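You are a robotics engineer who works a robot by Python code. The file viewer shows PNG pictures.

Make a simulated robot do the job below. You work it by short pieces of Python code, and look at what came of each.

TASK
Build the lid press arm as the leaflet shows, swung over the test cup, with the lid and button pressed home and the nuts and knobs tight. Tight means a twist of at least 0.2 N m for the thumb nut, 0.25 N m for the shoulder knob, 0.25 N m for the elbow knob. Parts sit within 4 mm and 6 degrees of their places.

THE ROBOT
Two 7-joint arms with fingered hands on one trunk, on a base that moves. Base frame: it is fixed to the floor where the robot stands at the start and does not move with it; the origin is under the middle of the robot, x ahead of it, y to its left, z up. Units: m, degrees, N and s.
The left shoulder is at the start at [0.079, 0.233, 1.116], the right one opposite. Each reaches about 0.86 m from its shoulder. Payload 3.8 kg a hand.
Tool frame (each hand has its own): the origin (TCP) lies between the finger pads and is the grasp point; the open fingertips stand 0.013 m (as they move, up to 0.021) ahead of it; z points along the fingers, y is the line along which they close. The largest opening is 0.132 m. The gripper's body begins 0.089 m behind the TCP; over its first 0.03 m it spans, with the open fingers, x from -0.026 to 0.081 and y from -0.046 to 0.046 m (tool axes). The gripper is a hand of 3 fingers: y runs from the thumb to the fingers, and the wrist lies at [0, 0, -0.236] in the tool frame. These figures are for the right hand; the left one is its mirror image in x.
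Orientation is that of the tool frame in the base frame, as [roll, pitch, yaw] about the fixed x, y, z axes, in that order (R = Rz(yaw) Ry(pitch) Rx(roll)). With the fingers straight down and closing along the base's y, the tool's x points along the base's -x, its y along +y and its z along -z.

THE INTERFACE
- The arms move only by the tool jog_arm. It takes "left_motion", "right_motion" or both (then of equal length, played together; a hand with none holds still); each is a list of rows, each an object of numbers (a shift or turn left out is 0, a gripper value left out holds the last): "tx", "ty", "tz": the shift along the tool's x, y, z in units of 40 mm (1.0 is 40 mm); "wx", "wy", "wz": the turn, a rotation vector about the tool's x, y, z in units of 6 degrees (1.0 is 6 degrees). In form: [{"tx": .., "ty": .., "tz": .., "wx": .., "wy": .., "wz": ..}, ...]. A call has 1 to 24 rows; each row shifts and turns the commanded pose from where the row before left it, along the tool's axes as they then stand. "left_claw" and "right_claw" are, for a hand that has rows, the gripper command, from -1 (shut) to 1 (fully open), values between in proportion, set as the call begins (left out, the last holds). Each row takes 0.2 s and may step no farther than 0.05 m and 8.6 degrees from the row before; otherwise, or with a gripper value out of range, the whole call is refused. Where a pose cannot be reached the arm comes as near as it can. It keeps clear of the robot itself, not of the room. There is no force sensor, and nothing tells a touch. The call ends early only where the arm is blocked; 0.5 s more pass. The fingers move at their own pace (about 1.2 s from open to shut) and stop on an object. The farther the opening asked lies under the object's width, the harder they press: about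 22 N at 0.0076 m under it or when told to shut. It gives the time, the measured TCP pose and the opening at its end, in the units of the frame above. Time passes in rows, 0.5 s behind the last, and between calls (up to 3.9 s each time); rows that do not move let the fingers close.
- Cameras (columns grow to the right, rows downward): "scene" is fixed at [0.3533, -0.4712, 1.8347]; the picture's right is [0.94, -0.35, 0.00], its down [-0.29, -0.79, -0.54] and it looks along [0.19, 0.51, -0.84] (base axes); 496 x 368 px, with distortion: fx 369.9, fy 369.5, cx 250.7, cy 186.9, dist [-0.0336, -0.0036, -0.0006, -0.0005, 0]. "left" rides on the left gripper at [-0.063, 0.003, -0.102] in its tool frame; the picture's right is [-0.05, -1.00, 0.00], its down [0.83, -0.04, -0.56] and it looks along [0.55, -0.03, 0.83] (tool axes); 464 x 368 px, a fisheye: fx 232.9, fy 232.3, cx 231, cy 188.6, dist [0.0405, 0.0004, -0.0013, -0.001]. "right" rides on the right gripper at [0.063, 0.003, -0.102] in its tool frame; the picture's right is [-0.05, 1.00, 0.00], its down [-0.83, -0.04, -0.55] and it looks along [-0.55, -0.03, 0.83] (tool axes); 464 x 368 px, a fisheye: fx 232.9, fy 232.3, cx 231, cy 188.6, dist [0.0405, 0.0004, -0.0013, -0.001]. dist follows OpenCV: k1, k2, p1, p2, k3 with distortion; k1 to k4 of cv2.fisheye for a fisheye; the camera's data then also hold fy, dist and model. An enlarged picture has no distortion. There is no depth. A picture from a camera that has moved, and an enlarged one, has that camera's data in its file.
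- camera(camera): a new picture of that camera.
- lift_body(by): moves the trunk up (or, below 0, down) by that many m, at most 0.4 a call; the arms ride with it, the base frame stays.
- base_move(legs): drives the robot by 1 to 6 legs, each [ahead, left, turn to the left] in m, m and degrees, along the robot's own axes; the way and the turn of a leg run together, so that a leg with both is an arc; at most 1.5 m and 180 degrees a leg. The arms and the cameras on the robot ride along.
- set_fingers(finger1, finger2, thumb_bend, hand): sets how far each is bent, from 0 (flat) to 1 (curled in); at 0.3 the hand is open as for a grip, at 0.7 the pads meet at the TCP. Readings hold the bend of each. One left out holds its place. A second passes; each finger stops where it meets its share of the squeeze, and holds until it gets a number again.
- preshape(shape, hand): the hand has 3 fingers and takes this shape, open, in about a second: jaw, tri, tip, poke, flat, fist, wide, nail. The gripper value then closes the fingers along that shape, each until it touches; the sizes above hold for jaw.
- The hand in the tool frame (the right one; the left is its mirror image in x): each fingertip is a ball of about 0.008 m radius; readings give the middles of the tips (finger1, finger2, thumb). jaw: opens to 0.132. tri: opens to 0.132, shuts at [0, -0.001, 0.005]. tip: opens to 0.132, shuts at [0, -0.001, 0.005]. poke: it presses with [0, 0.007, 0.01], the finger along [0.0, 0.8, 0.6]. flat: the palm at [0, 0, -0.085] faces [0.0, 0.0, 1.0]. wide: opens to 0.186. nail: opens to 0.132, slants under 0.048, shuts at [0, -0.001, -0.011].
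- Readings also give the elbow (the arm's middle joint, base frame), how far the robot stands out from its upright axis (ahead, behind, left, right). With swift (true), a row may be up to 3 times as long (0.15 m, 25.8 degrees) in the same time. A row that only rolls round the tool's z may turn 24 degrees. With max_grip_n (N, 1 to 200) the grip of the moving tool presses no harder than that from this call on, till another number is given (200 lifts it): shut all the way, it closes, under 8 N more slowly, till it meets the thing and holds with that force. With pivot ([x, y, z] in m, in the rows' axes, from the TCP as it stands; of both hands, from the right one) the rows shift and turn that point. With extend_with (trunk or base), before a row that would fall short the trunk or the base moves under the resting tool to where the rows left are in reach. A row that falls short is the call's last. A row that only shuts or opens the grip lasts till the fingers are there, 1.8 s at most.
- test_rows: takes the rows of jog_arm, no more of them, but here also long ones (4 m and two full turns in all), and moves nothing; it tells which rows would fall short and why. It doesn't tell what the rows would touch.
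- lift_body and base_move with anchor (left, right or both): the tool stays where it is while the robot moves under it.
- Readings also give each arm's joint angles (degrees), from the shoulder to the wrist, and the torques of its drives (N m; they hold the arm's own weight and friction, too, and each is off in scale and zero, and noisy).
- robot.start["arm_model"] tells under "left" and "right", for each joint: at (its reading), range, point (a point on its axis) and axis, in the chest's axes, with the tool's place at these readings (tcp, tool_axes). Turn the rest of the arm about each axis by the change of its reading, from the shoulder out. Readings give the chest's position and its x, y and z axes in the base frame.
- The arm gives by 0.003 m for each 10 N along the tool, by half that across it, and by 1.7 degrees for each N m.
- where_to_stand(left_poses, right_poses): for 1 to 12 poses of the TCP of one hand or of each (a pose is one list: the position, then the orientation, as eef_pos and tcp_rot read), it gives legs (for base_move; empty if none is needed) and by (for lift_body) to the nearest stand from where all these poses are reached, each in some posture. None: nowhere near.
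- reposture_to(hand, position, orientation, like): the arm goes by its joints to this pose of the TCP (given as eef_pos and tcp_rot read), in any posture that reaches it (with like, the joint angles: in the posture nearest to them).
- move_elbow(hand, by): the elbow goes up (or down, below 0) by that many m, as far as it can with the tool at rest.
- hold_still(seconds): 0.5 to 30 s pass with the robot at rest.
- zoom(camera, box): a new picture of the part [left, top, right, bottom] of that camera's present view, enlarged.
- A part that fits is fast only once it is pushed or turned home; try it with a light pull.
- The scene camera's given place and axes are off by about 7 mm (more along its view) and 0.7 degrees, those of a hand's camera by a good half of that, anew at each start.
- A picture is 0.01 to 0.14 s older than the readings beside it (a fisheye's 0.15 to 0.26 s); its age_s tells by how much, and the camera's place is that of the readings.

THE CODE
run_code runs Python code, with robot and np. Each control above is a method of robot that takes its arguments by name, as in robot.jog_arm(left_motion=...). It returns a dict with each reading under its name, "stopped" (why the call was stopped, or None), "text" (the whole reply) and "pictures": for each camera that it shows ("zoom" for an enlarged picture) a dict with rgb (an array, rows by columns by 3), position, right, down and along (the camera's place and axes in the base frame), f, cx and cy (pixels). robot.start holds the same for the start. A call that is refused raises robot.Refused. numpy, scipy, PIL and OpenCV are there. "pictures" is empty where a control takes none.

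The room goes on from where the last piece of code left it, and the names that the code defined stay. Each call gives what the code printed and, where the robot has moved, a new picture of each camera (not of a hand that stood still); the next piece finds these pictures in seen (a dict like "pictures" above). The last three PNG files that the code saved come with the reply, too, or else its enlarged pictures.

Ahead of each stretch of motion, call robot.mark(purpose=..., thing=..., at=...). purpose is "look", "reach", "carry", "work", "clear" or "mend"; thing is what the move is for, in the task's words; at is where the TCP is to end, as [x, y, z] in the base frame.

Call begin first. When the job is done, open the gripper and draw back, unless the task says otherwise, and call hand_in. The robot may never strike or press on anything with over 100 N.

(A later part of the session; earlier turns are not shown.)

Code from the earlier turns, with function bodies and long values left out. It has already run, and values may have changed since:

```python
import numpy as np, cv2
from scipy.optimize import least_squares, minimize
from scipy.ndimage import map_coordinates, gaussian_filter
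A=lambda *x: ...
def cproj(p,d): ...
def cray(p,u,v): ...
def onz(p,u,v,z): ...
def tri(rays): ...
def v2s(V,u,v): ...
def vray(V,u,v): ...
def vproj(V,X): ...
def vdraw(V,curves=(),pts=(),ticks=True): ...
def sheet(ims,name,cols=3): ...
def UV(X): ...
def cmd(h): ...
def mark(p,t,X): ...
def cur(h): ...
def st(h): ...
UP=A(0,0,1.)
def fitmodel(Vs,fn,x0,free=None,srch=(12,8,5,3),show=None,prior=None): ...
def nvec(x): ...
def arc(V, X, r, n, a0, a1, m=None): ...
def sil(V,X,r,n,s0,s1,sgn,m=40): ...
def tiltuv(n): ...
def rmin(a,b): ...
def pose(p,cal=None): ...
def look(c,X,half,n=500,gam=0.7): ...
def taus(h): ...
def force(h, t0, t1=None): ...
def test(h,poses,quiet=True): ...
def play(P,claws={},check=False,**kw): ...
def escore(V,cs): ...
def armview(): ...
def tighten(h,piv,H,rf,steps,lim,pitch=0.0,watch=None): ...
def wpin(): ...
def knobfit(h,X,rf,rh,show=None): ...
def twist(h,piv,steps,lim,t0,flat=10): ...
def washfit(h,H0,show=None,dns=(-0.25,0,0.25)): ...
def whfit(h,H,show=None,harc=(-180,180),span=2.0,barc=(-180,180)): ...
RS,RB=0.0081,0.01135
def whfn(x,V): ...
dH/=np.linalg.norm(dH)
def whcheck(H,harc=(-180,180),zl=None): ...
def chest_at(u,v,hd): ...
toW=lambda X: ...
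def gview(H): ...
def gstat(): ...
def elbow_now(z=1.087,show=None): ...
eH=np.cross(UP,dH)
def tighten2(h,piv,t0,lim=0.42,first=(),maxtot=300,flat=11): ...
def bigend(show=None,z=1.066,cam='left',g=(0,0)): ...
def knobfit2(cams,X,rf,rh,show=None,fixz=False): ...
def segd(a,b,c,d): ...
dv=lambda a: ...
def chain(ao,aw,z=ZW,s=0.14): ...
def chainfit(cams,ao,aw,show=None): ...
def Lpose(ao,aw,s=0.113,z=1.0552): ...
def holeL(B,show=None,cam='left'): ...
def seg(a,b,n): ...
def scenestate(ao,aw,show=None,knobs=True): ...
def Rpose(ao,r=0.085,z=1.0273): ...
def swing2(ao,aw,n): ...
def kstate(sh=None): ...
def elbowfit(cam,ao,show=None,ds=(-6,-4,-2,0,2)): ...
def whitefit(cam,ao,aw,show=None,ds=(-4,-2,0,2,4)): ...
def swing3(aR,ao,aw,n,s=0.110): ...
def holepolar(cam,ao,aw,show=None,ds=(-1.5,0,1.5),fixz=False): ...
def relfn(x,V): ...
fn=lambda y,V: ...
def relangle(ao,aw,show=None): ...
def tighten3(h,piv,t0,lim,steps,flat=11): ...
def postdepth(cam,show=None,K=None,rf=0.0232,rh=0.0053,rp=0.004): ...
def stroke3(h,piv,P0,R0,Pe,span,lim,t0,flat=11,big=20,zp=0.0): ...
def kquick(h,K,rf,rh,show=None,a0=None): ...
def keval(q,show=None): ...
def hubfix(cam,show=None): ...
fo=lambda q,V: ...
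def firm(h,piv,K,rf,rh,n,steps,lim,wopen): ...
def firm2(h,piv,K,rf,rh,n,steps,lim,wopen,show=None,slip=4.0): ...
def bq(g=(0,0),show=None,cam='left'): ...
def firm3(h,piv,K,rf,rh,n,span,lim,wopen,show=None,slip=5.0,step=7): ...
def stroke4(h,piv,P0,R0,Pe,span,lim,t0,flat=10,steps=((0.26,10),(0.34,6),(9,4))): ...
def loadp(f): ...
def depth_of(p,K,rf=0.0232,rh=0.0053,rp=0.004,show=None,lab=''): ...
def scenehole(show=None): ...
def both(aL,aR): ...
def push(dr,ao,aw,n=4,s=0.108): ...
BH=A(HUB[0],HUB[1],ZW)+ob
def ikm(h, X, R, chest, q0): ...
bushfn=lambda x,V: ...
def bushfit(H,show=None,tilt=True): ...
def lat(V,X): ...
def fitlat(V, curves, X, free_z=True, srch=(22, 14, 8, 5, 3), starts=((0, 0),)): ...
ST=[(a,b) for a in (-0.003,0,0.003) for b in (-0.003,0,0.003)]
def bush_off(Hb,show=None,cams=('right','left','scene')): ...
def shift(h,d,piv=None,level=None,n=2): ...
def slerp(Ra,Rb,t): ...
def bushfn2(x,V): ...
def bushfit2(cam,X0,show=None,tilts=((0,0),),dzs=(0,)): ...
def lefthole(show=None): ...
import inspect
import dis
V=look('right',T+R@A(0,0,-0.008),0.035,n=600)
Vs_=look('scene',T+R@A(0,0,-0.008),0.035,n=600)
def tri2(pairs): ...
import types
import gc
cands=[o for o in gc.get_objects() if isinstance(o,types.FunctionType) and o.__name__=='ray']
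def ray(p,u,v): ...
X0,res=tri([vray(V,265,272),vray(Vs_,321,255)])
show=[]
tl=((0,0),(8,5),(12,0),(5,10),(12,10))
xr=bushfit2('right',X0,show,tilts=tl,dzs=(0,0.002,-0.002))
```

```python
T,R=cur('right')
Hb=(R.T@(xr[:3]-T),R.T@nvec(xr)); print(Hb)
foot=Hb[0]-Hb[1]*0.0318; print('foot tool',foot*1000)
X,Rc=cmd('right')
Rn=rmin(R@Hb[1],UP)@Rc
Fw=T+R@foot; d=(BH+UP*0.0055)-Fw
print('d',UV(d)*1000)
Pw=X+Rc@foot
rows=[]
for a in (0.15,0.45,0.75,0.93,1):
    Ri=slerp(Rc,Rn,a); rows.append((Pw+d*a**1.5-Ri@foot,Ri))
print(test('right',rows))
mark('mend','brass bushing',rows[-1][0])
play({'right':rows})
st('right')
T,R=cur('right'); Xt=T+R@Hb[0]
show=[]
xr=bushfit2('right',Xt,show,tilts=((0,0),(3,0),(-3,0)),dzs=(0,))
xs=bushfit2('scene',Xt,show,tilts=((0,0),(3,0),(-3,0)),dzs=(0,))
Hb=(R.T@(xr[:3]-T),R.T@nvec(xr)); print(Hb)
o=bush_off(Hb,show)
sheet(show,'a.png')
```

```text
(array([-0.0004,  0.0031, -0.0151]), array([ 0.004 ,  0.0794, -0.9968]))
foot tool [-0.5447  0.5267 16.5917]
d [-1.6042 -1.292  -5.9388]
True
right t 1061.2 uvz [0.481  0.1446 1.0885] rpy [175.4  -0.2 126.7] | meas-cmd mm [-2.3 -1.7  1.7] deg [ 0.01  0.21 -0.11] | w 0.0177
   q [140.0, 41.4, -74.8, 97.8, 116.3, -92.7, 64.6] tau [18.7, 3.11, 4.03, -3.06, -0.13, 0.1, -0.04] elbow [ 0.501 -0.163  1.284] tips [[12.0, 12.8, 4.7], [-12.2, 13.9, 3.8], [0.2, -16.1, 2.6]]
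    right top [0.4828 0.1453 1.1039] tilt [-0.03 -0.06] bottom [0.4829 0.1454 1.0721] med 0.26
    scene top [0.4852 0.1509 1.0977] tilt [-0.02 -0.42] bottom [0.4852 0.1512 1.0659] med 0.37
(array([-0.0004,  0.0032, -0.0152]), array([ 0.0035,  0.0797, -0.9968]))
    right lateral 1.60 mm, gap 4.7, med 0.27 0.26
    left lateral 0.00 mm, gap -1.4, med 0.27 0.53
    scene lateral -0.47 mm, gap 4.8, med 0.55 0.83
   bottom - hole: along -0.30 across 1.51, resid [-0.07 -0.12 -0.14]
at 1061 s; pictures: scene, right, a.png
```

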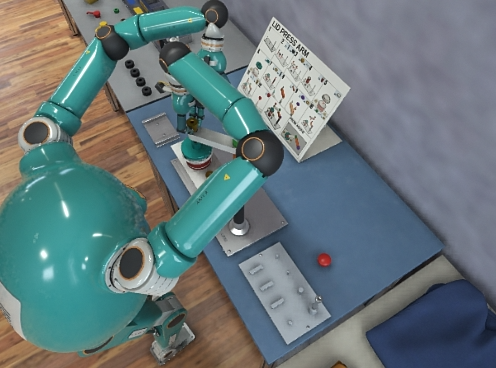

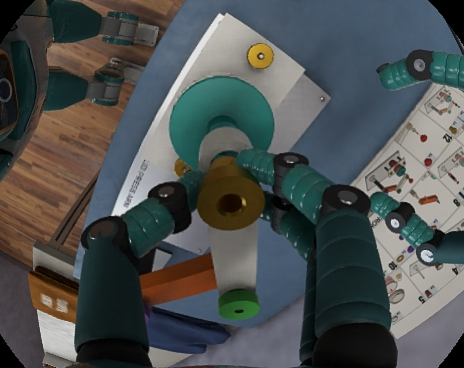

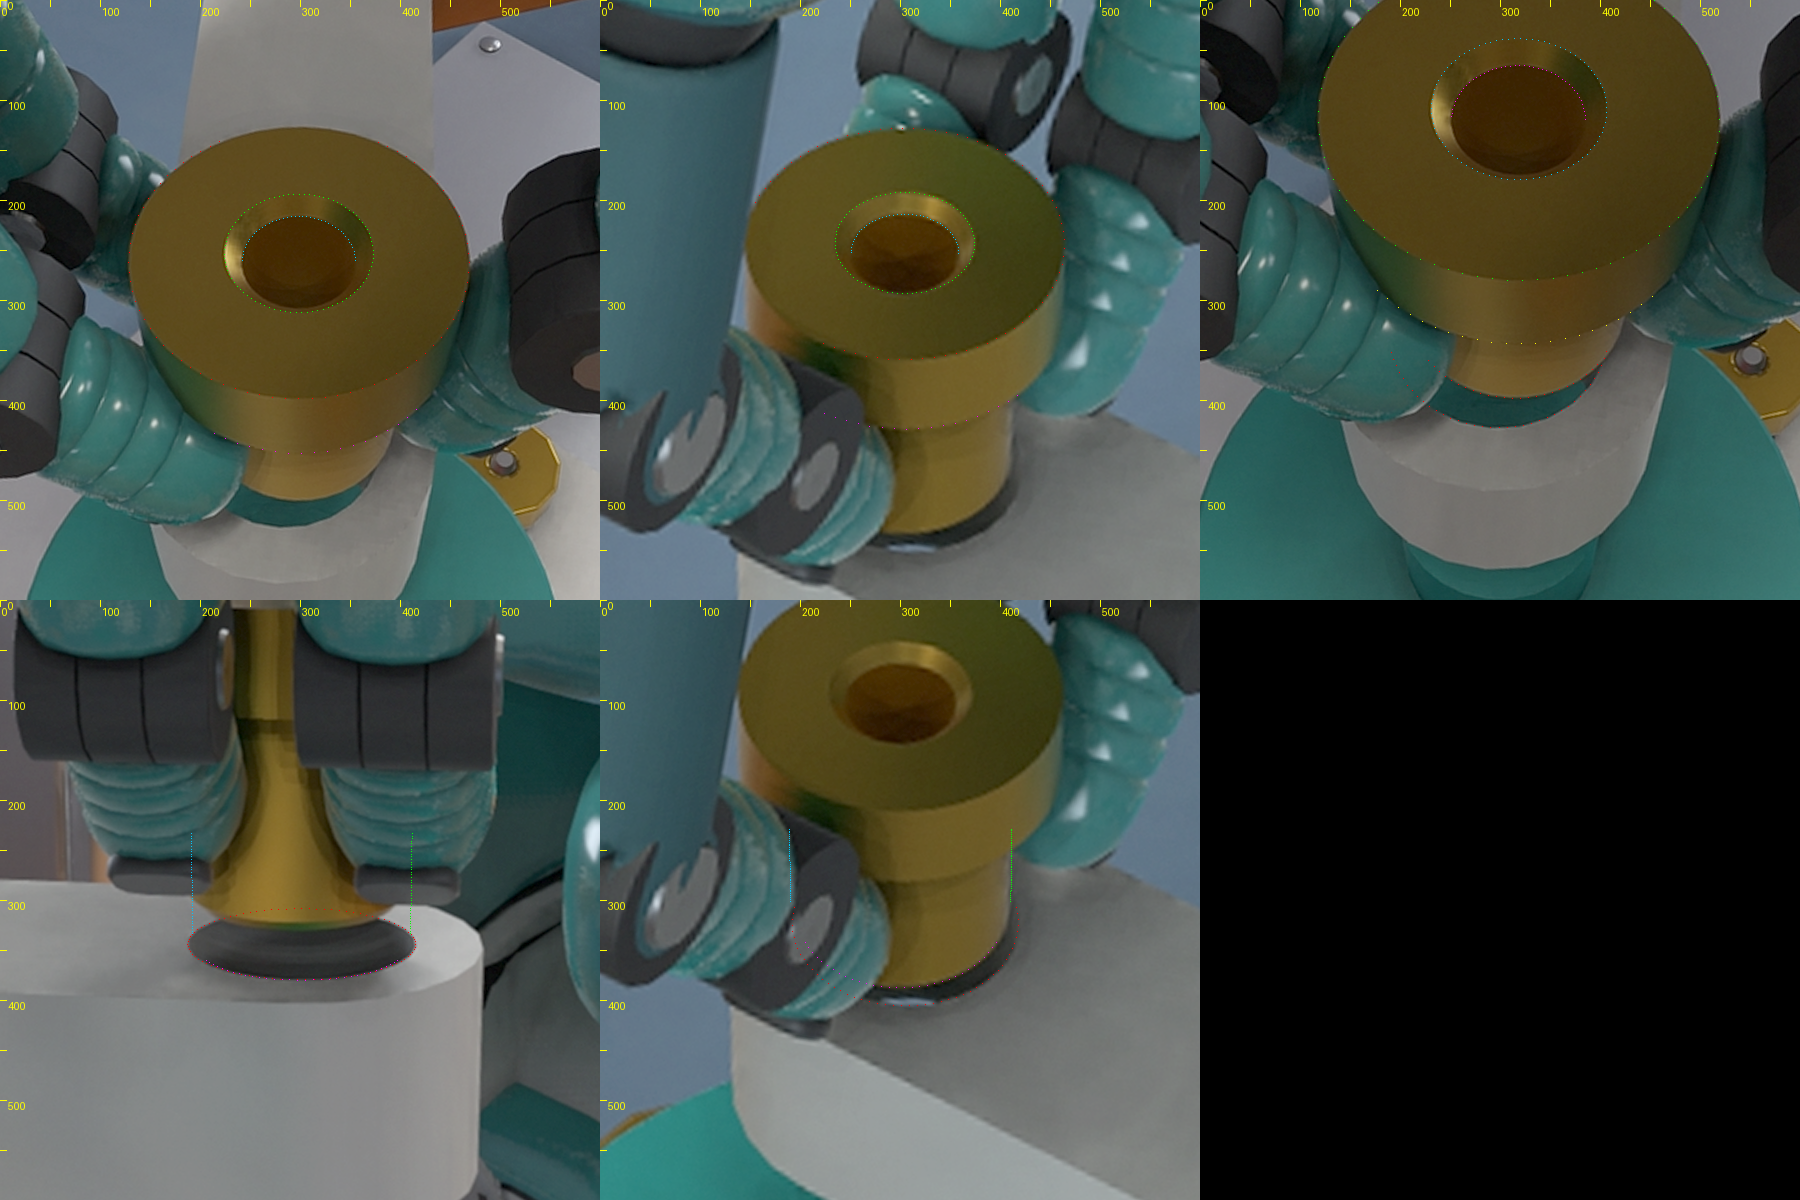

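```python
print(ST)
def bush_off(Hb,show=None,cams=('right','left','scene')):
    T,R=cur('right'); Xt=T+R@Hb[0]; n=R@Hb[1]; Bt=Xt-n*0.0318; Aa=[];b=[]
    for c in cams:
        V=look(c,(Bt+BH)/2+UP*0.003,0.03,n=600)
        ha={'right':(-75,75),'left':(-110,110),'scene':(-100,100)}[c]
        s1,m1,c1,e=fitlat(V,lambda X,V:[arc(V,X,RB,UP,*ha)],BH,starts=ST)
        if c=='right':
            cv=lambda X,V:bushfn(A(*(X+n*0.0318),n[0]/n[2],n[1]/n[2]),V)
            s2,m2,c2,e2=fitlat(V,cv,Bt,starts=ST)
        else:
            cv=(lambda X,V:[arc(V,X,0.0108,n,-70,70)]) if c=='left' else (lambda X,V:[sil(V,X+n*0.012,0.011,n,0,0.0105,1),sil(V,X+n*0.012,0.011,n,0,0.0105,-1),arc(V,X,0.0108,n,-65,65)])
            # brass-only edge picture
            Vb=dict(V); im=V['rgb'].astype(float); br=np.clip((im[...,0]-im[...,2])/(im[...,0]+im[...,2]+10),0,0.4)/0.4*255
            Vb['rgb']=np.repeat(br[...,None],3,2).astype(np.uint8)
            s2,m2,c2,e2=fitlat(Vb,cv,Bt,starts=ST)
        off=(Bt+e2*s2[0]-BH-e*s1[0])@e; Aa.append(e[:2]); b.append(off)
        print('   ',c,'lateral %.2f mm, gap %.1f, med %.2f %.2f'%(off*1000,(Bt[2]+s2[1]-BH[2]-s1[1])*1000,m1,m2))
        if show is not None: show.append(vdraw(V,c1+c2))
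    xy=np.linalg.lstsq(A(Aa),A(b),rcond=None)[0]; o=A(*xy,0); print('   bottom - hole: along %.2f across %.2f, resid'%(o@dH*1000,o@eH*1000),((A(Aa)@xy-b)*1000).round(2)); return o
show=[]
o=bush_off(Hb,show)
sheet(show,'a.png')
```

```text
[(-0.003, -0.003), (-0.003, 0), (-0.003, 0.003), (0, -0.003), (0, 0), (0, 0.003), (0.003, -0.003), (0.003, 0), (0.003, 0.003)]
    right lateral 1.60 mm, gap 4.7, med 0.31 0.28
    left lateral 0.10 mm, gap -1.3, med 0.28 0.44
    scene lateral 0.39 mm, gap 2.6, med 0.34 0.66
   bottom - hole: along -0.59 across 1.26, resid [-0.29 -0.54 -0.62]
at 1061 s; pictures: a.png
```

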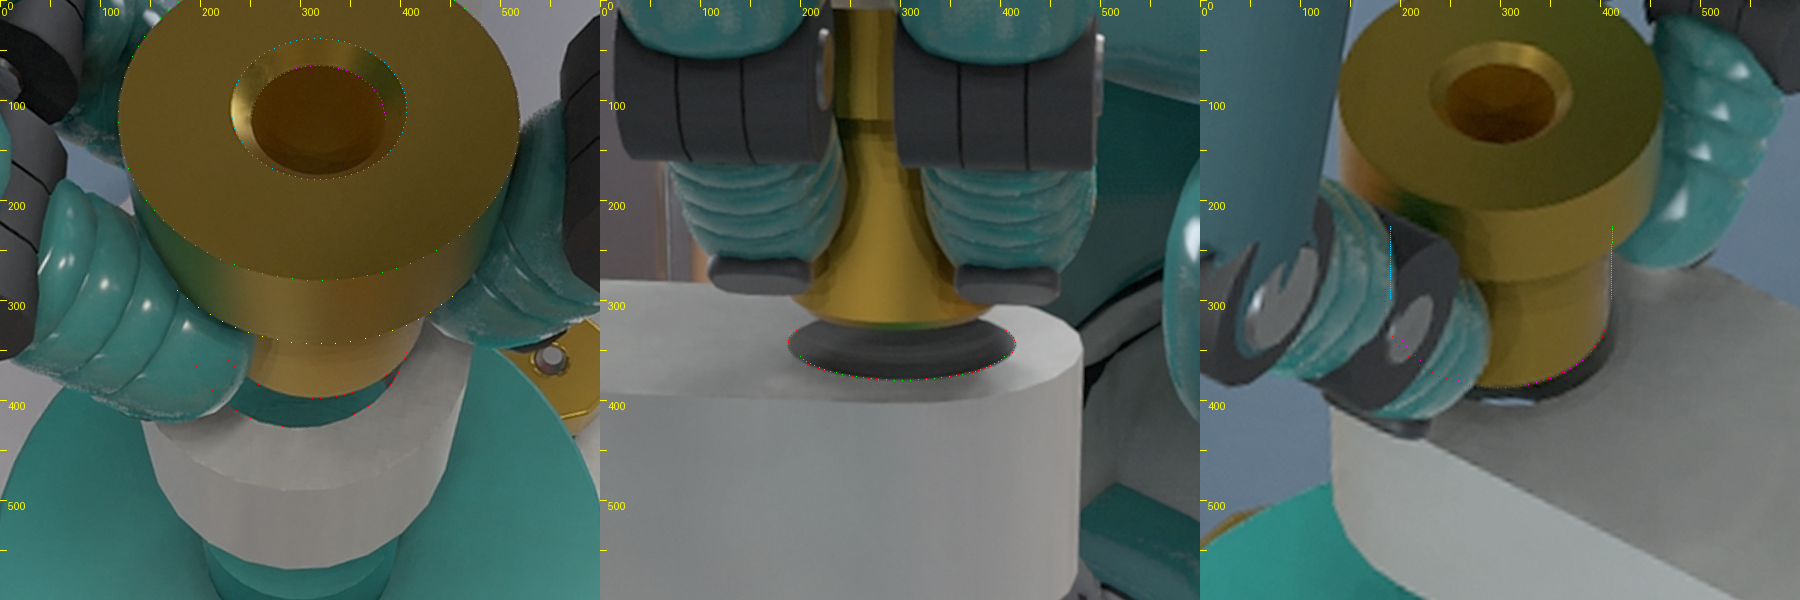

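```python
def leftfoot(Hb,show=None):
    T,R=cur('right'); Xt=T+R@Hb[0]; n=R@Hb[1]; Bt=Xt-n*0.0318
    V=look('left',BH+UP*0.003,0.02,n=800)
    s1,m1,c1,e=fitlat(V,lambda X,V:[arc(V,X,RB,UP,-110,110)],BH,starts=ST)
    im=V['rgb'].astype(float); br=gaussian_filter((im[...,0]+im[...,1])/2-im[...,2],1.5)
    pts=[]
    for u in range(200,600,4):
        col=br[:,u]; ys=np.where(col[250:600]>35)[0]
        if len(ys): 
            y=ys.max()+250; pts.append((u,y+(col[y]-35)/(col[y]-col[y+1])))
    pts=A(pts); pts=pts[pts[:,1]>pts[:,1].max()-32]
    def res(s):
        P=vproj(V,arc(V,Bt+e*s[0]+UP*s[1],0.0108,n,-85,85)); P=P[np.argsort(P[:,0])]
        return np.interp(pts[:,0],P[:,0],P[:,1])-pts[:,1]
    r=least_squares(res,[0,0],x_scale=0.001,loss='soft_l1'); s2=r.x
    off=(Bt+e*s2[0]-BH-e*s1[0])@e
    print('    left: lateral %.2f mm (e.dH %.2f), gap %.1f, rms %.2f, n %d'%(off*1000,e@dH,(Bt[2]+s2[1]-BH[2]-s1[1])*1000,np.sqrt(np.mean(r.fun**2)),len(pts)))
    if show is not None: show.append(vdraw(V,c1+[arc(V,Bt+e*s2[0]+UP*s2[1],0.0108,n,-85,85)]))
    return off,e
show=[]
leftfoot(Hb,show); sheet(show,'a.png')
```

```text
left: lateral -0.39 mm (e.dH 0.99), gap 4.2, rms 3.03, n 87
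at 1061 s; pictures: a.png
```

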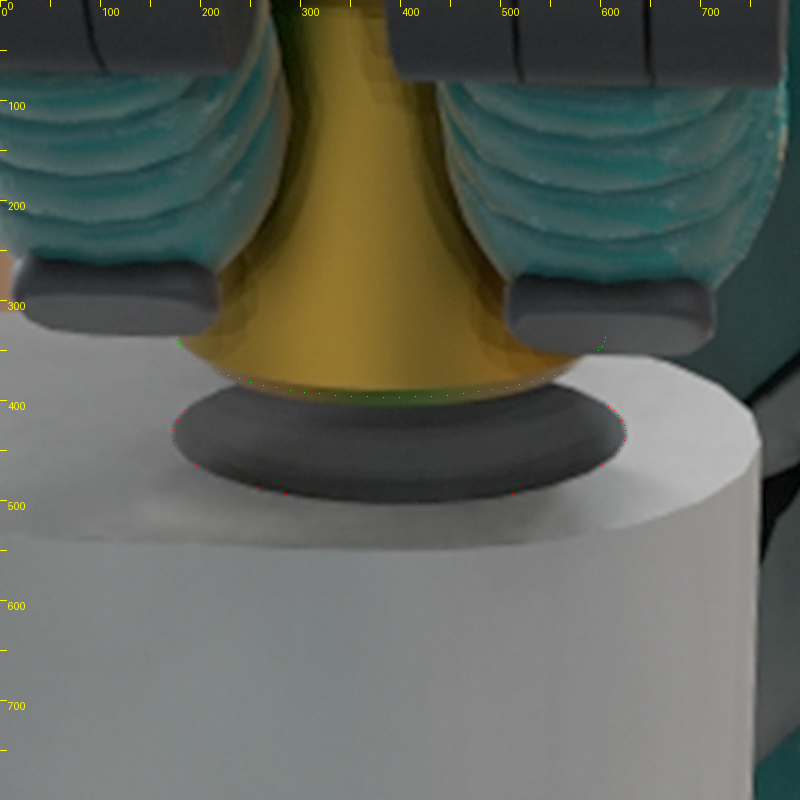

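```python
mark('mend','brass bushing',cur('right')[0]-UP*0.002)
shift('right',dH*0.0005-eH*0.00155-UP*0.002)
st('right')
show=[]
bush_off(Hb,show,cams=('right','scene')); leftfoot(Hb,show); sheet(show,'a.png')
```

```text
right t 1061.9 uvz [0.4839 0.1465 1.0863] rpy [175.5  -0.2 126.8] | meas-cmd mm [-0.4 -1.1  1.5] deg [-0.07  0.26  0.03] | w 0.0177
   q [139.8, 41.2, -74.9, 97.6, 116.1, -92.6, 64.5] tau [18.3, 2.55, 4.05, -3.12, -0.24, 0.2, -0.04] elbow [ 0.501 -0.161  1.281] tips [[12.0, 12.8, 4.7], [-12.2, 13.9, 3.8], [0.2, -16.1, 2.6]]
    right lateral 0.79 mm, gap 0.4, med 0.43 0.26
    scene lateral 0.20 mm, gap -0.6, med 0.53 0.75
   bottom - hole: along -0.76 across 0.75, resid [-0.  0.]
    left: lateral -0.05 mm (e.dH 0.99), gap 3.0, rms 2.94, n 88
at 1062 s; pictures: scene
```

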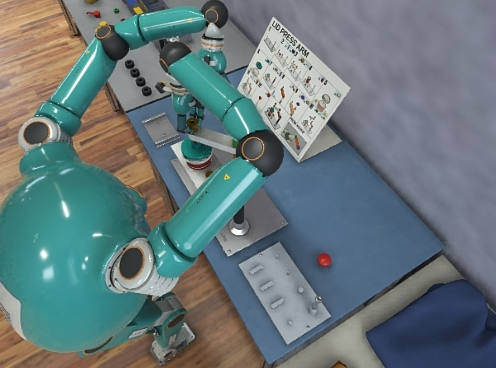

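View /workdir/runs/start0/a.png

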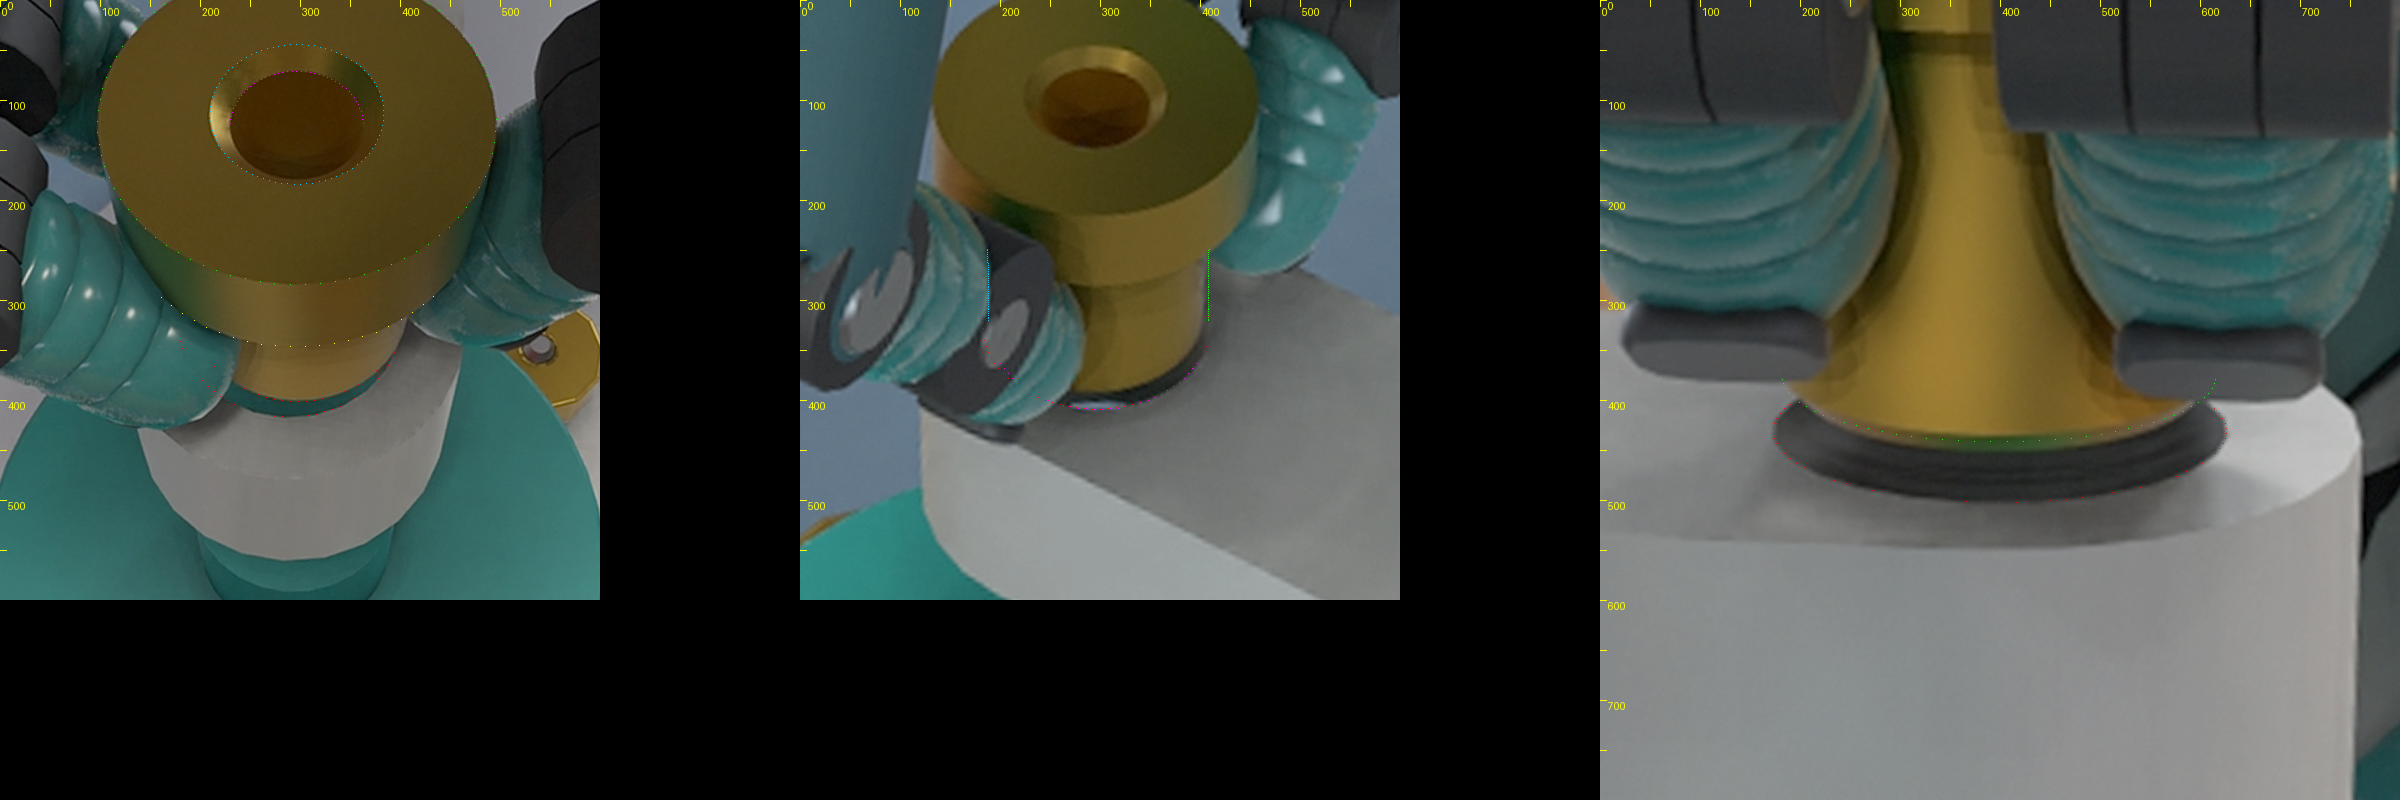

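```python
def rightfoot(Hb,show=None):
    T,R=cur('right'); Xt=T+R@Hb[0]; n=R@Hb[1]; Bt=Xt-n*0.0318
    V=look('right',BH+dH*0.006,0.02,n=800,gam=0.8)
    e=lat(V,BH)
    cv=lambda X,V:bushfn(A(*(X+n*0.0318),n[0]/n[2],n[1]/n[2]),V)
    # the arm's round end (top edge, bottom edge) and its sides
    return V,e,Bt,n
V,e,Bt,n=rightfoot(Hb)
sheet([vdraw(V,[arc(V,BH,RB,UP,-90,90),arc(V,BH,0.0165,UP,-90,90),arc(V,BH-UP*0.024,0.0165,UP,-90,90),arc(V,Bt,0.011,n,-90,90)])],'a.png')
print(e@eH)
```

```text
0.9985530733152005
at 1062 s; pictures: a.png
```

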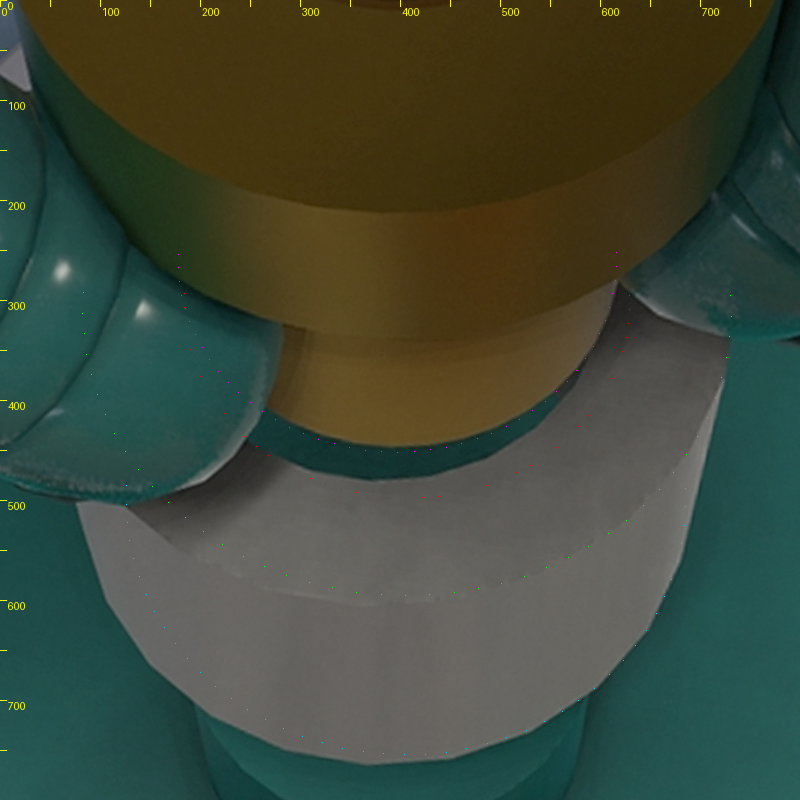

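```python
def endfn(s,V,e):
    X=BH+e*s[0]+dH*s[1]; r=s[2]
    return [arc(V,X,RB,UP,-35,50),arc(V,X,r,UP,-55,80),arc(V,X-UP*0.024,r,UP,-75,75)]
def rightfoot(Hb,show=None,r0=None):
    T,R=cur('right'); Xt=T+R@Hb[0]; n=R@Hb[1]; Bt=Xt-n*0.0318
    V=look('right',BH+dH*0.002+UP*0.005,0.03,n=700,gam=0.8)
    e=lat(V,BH); fn=lambda s,V:endfn(s,V,e)
    s,m=max([fitmodel([V],fn,[a,b,r0 or 0.017],free=[1,1,r0 is None],srch=(14,8,5,3)) for a in (-0.002,0,0.002) for b in (-0.001,0.001)],key=lambda r:escore(V,fn(r[0],V)))
    x,m2=fitmodel([V],bushfn2,[*Xt,n[0]/n[2],n[1]/n[2]],srch=(14,8,5,3))
    B2=x[:3]-nvec(x)*0.0318; Hh=BH+e*s[0]+dH*s[1]
    print('    right: hole shift',(A(s)*1000).round(2),'med %.2f %.2f'%(m,m2),'tilt',tiltuv(nvec(x)),'foot-hole across %.2f along %.2f gap %.1f'%((B2-Hh)@eH*1000,(B2-Hh)@dH*1000,(B2-Hh)[2]*1000))
    if show is not None: show.append(vdraw(V,fn(s,V)+bushfn2(x,V)))
    return (B2-Hh)@eH,x
show=[]; rightfoot(Hb,show); sheet(show,'a.png')
```

```text
right: hole shift [-1.26 -0.99 18.  ] med 0.47 0.29 tilt [-0.02  0.19] foot-hole across 0.76 along -0.09 gap 2.6
at 1062 s; pictures: a.png
```

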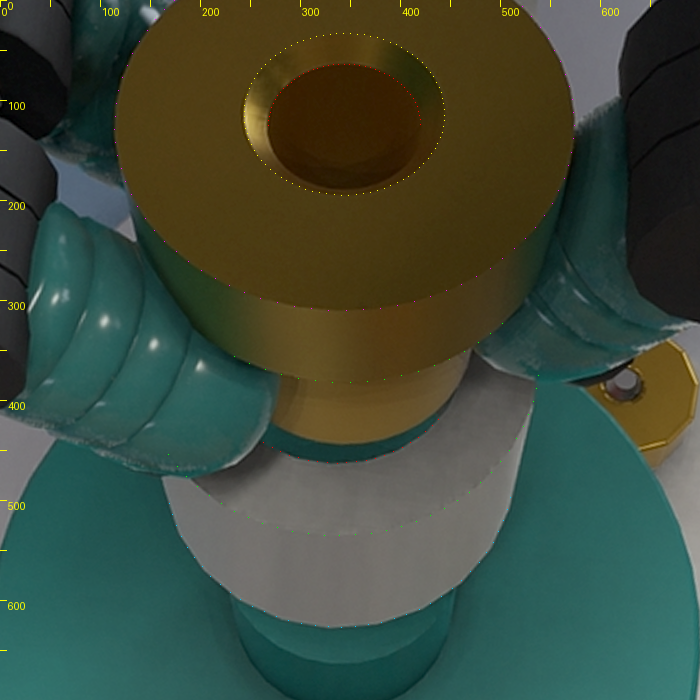

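```python
mark('mend','brass bushing',cur('right')[0]-UP*0.0015)
shift('right',-eH*0.0008-UP*0.0015)
st('right'); t0=taus('right')
show=[]; rightfoot(Hb,show,0.018); leftfoot(Hb,show); sheet(show,'a.png')
```

```text
right t 1062.8 uvz [0.4838 0.1464 1.084 ] rpy [175.4  -0.2 126.8] | meas-cmd mm [-1.1 -1.7  0.7] deg [0.01 0.24 0.05] | w 0.0177
   q [140.7, 41.4, -76.2, 97.5, 116.7, -91.8, 63.9] tau [19.77, 2.75, 3.92, -3.99, -0.06, -0.01, -0.05] elbow [ 0.504 -0.163  1.283] tips [[12.0, 12.8, 4.7], [-12.2, 13.9, 3.8], [0.2, -16.1, 2.6]]
    right: hole shift [ 0.29 -0.26 18.  ] med 0.37 0.27 tilt [ 0.14 -0.25] foot-hole across -0.66 along -0.59 gap 0.2
    left: lateral -1.56 mm (e.dH 0.99), gap 2.8, rms 1.44, n 86
at 1063 s; pictures: scene, a.png
```

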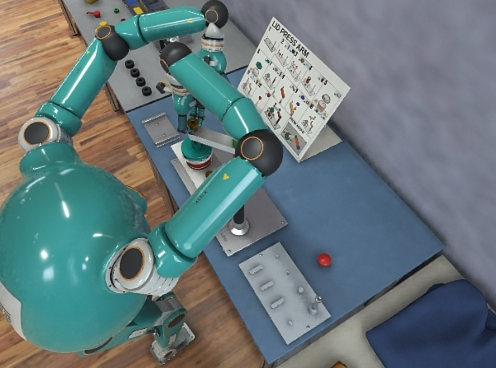

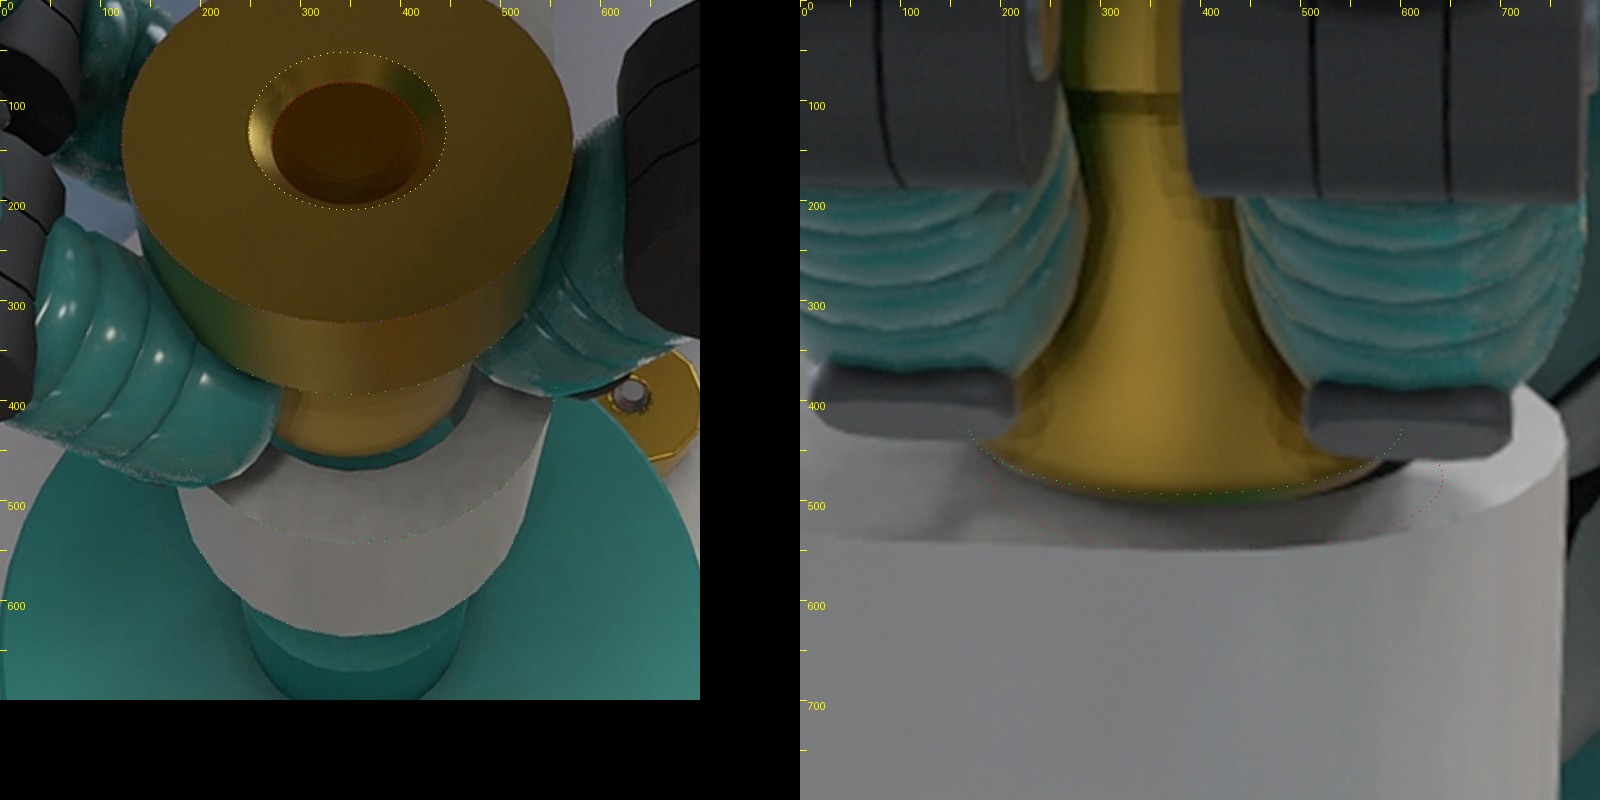

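```python
X,Rc=cmd('right')
mark('carry','brass bushing',cur('right')[0]-UP*0.002)
l=eH*0.0006+dH*0.0007
play({'right':[(X+l,Rc),(X+l,Rc),(X+l-UP*0.001,Rc),(X+l-UP*0.002,Rc)]})
st('right'); print(force('right',t0))
show=[]; rightfoot(Hb,show,0.018); show.append(vdraw(look('left',BH+UP*0.003,0.02,n=700),[])); sheet(show,'a.png')
```

```text
right t 1064.0 uvz [0.4834 0.1479 1.0826] rpy [175.3  -0.2 126.8] | meas-cmd mm [-0.6 -0.4  1.2] deg [0.01 0.17 0.01] | w 0.0157
   q [140.6, 41.1, -76.2, 97.4, 116.5, -91.6, 64.1] tau [18.52, 2.96, 3.99, -3.37, -0.05, 0.32, 0.0] elbow [ 0.504 -0.163  1.285] tips [[12.3, 10.9, 4.0], [-12.3, 11.9, 4.2], [-0.2, -15.4, 2.4]]
(array([ 0.3, -1.2,  1.8]), 0.04)
    right: hole shift [-0.6  -0.57 18.  ] med 0.42 0.29 tilt [-0.57  0.25] foot-hole across -0.37 along 0.66 gap -0.7
at 1064 s; pictures: scene, a.png
```

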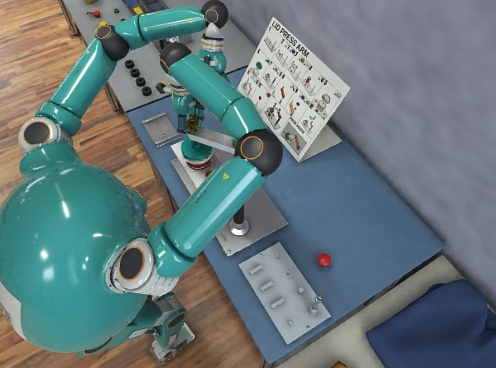

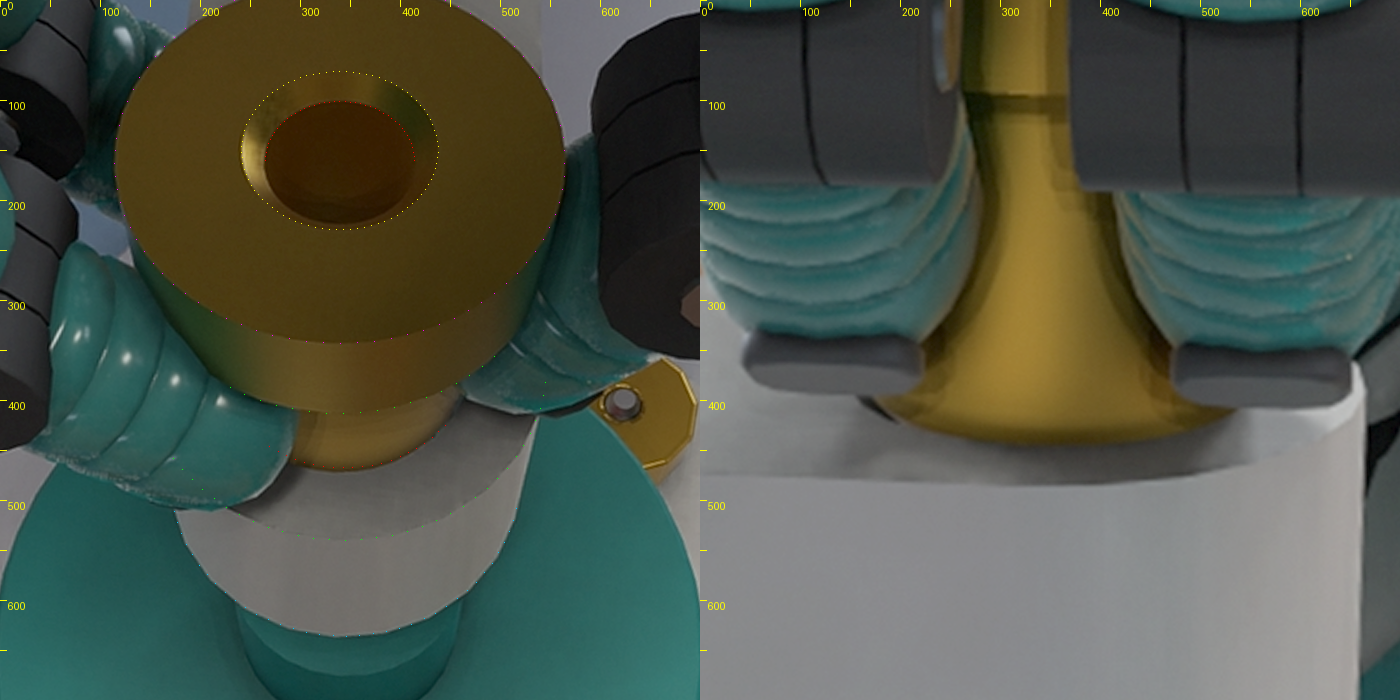

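```python
X,Rc=cmd('right')
l=eH*0.0004-dH*0.0007
play({'right':[(X+l*0.5,Rc),(X+l,Rc)]})
st('right'); print(force('right',t0))
show=[]; rightfoot(Hb,show,0.018); show.append(vdraw(look('left',BH+UP*0.003,0.02,n=700),[])); sheet(show,'a.png')
```

```text
right t 1064.6 uvz [0.4829 0.1477 1.0824] rpy [175.3  -0.2 126.8] | meas-cmd mm [-1.2  0.3  1.1] deg [0.04 0.18 0.02] | w 0.0135
   q [140.6, 41.2, -76.2, 97.6, 116.5, -91.6, 64.2] tau [18.89, 3.22, 3.66, -4.1, -0.16, 0.16, 0.03] elbow [ 0.504 -0.163  1.285] tips [[12.0, 10.1, 3.5], [-12.0, 11.0, 3.5], [0.1, -12.7, 2.8]]
(array([-0.5, -0.8,  1.1]), 0.08)
    right: hole shift [ 0.23 -0.24 18.  ] med 0.55 0.31 tilt [ 0.41 -0.45] foot-hole across -0.48 along 0.63 gap -1.0
at 1065 s; pictures: scene, a.png
```

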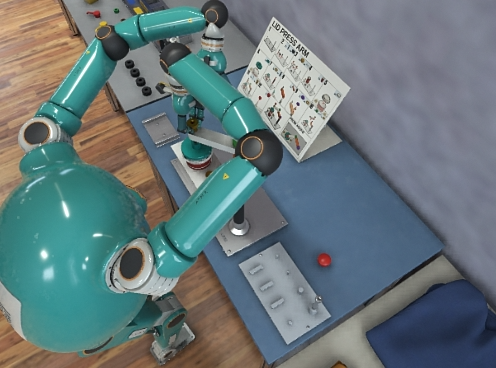

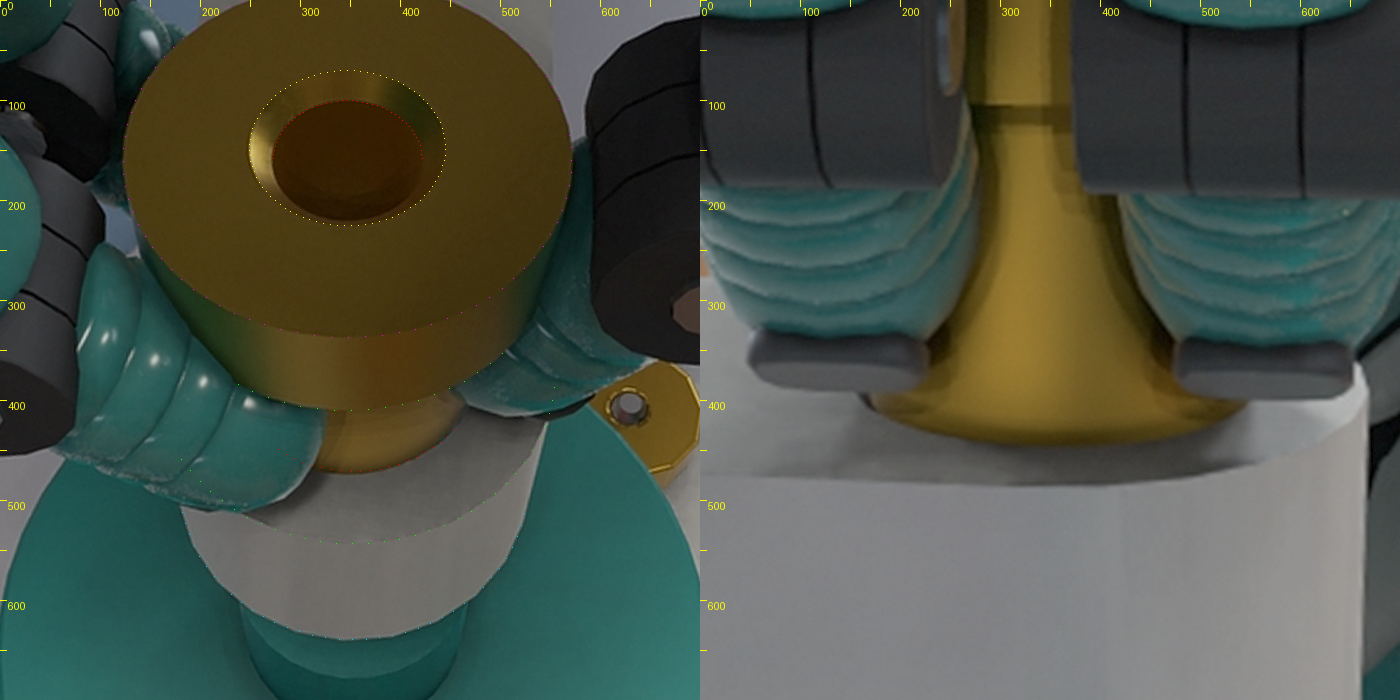

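```python
X,Rc=cmd('right')
l=eH*0.0006-dH*0.0007
play({'right':[(X+l*0.6,Rc),(X+l*1.2,Rc),(X+l,Rc)]})
st('right'); print(force('right',t0))
show=[]; rightfoot(Hb,show,0.018); show.append(vdraw(look('left',BH+UP*0.003,0.02,n=700),[])); sheet(show,'a.png')
```

```text
right t 1065.3 uvz [0.4834 0.1454 1.0822] rpy [175.5  -0.2 126.8] | meas-cmd mm [-0.6 -1.2  0.8] deg [-0.02  0.29  0.02] | w 0.0132
   q [140.5, 41.5, -76.1, 97.9, 116.5, -91.6, 64.2] tau [18.93, 2.77, 3.78, -3.76, -0.23, -0.05, -0.06] elbow [ 0.502 -0.162  1.281] tips [[12.2, 10.2, 4.5], [-11.5, 9.9, 4.1], [0.1, -12.7, 2.8]]
(array([-0.7,  0. ,  1.1]), -0.02)
    right: hole shift [ 0.38 -1.1  18.  ] med 0.49 0.39 tilt [ 0.41 -0.28] foot-hole across 0.47 along -0.72 gap -1.4
at 1065 s; pictures: scene, a.png
```

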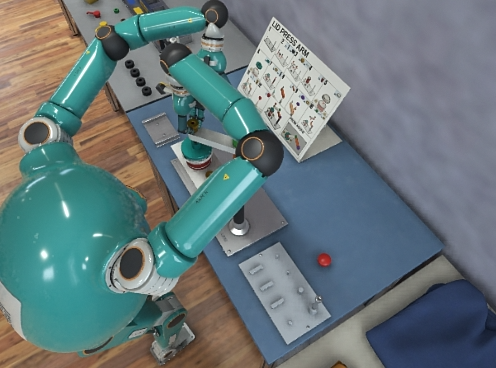

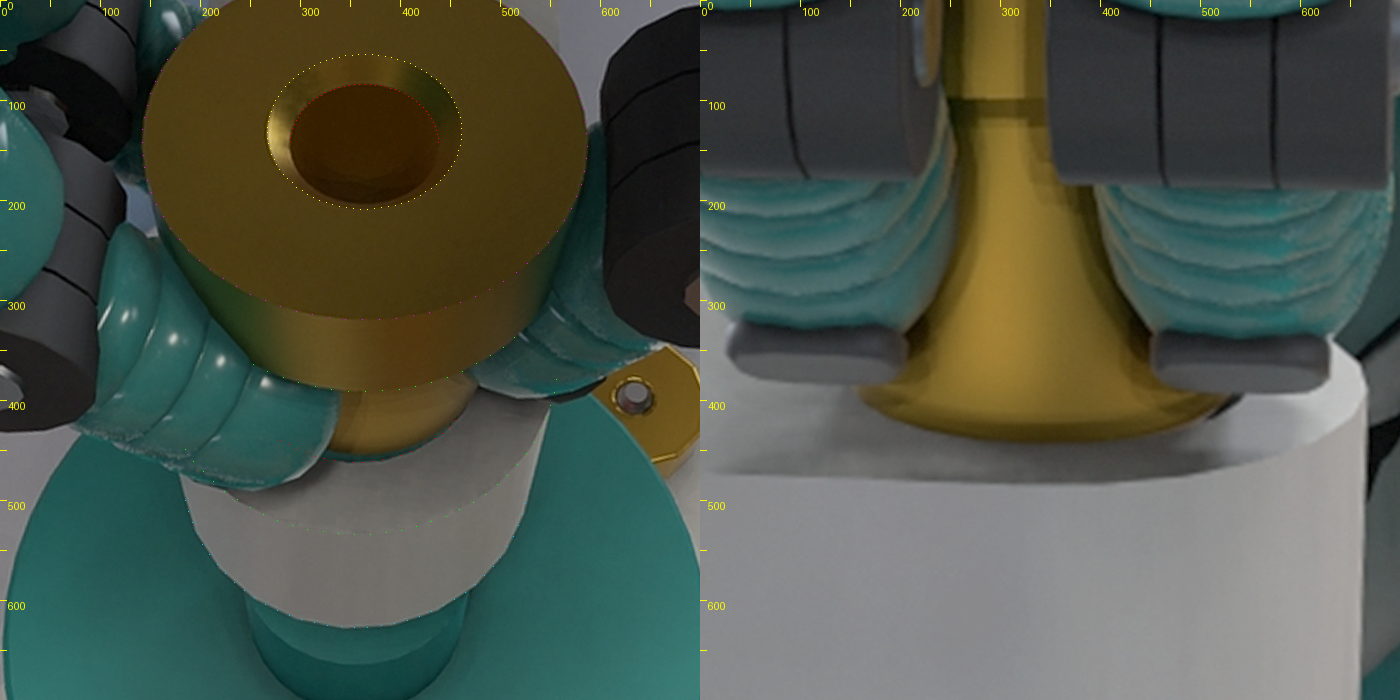

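```python
X,Rc=cmd('right')
mark('carry','brass bushing',cur('right')[0]-UP*0.003)
l=-eH*0.0003+dH*0.0005
play({'right':[(X+l*0.7-UP*0.0005,Rc),(X+l-UP*0.0015,Rc),(X+l-UP*0.003,Rc)]})
st('right'); print(force('right',t0))
show=[]; rightfoot(Hb,show,0.018); show.append(vdraw(look('left',BH+UP*0.003,0.02,n=700),[])); sheet(show,'a.png')
```

```text
right t 1066.5 uvz [0.4825 0.1461 1.0804] rpy [175.5  -0.3 126.9] | meas-cmd mm [-1.4 -1.1  2.1] deg [-0.01  0.4   0.08] | w 0.0117
   q [140.3, 41.3, -76.2, 97.8, 116.4, -91.5, 64.3] tau [18.29, 2.49, 3.4, -2.83, -0.01, 0.21, -0.02] elbow [ 0.505 -0.16   1.282] tips [[11.6, 9.1, 4.0], [-11.5, 9.9, 4.1], [0.1, -11.3, 0.8]]
(array([ 0.4, -0.8,  3.5]), 0.02)
    right: hole shift [-0.4  -0.65 18.  ] med 0.52 1.00 tilt [ 1.12 -3.66] foot-hole across 0.79 along 2.15 gap -2.7
at 1067 s; pictures: scene, a.png
```

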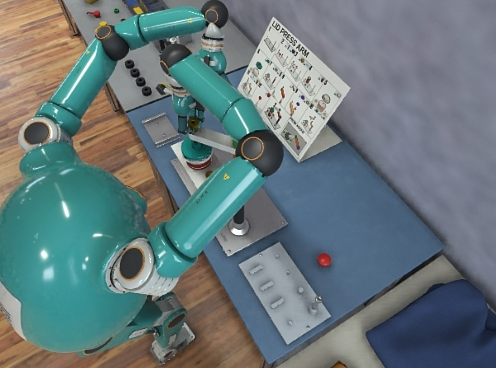

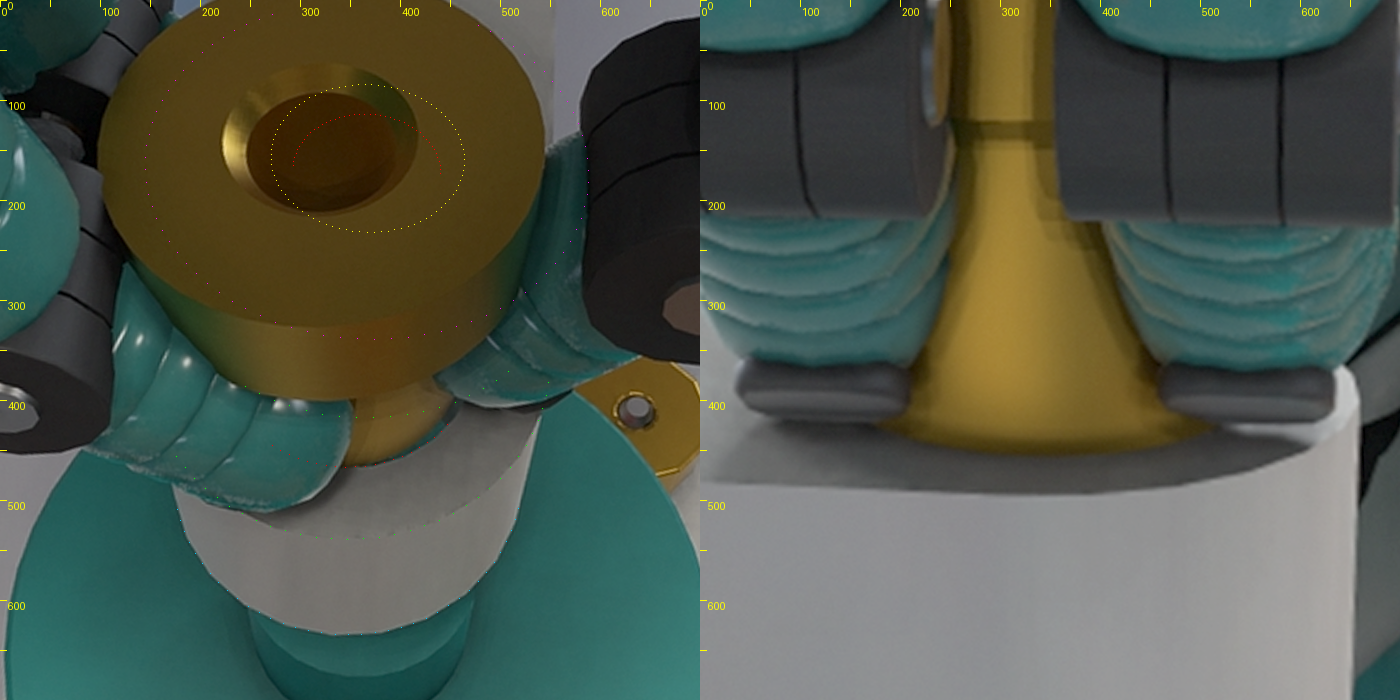

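```python
T,R=cur('right'); Xt=T+R@Hb[0]-eH*0.003
show=[]
xr=bushfit2('right',Xt,show,tilts=((0,0),(5,3),(8,5)),dzs=(0,0.002))
xs=bushfit2('scene',Xt,show,tilts=((0,0),(5,3),(8,5)),dzs=(0,))
show.append(vdraw(look('left',BH+UP*0.01,0.035,n=600),[]))
print(UV(BH)); st('right')
sheet(show,'a.png')
```

```text
right top [0.487  0.1485 1.0979] tilt [2.05 0.55] bottom [0.4858 0.1482 1.0661] med 0.26
    scene top [0.4888 0.1526 1.0936] tilt [ 0.83 -0.27] bottom [0.4883 0.1528 1.0619] med 0.32
[0.4847 0.1477 1.0673]
right t 1066.5 uvz [0.4825 0.1461 1.0804] rpy [175.5  -0.3 126.9] | meas-cmd mm [-1.4 -1.1  2.1] deg [-0.01  0.4   0.08] | w 0.0117
   q [140.3, 41.3, -76.2, 97.8, 116.4, -91.5, 64.3] tau [18.29, 2.49, 3.4, -2.83, -0.01, 0.21, -0.02] elbow [ 0.505 -0.16   1.282] tips [[11.6, 9.1, 4.0], [-11.5, 9.9, 4.1], [0.1, -11.3, 0.8]]
at 1067 s; pictures: a.png
```

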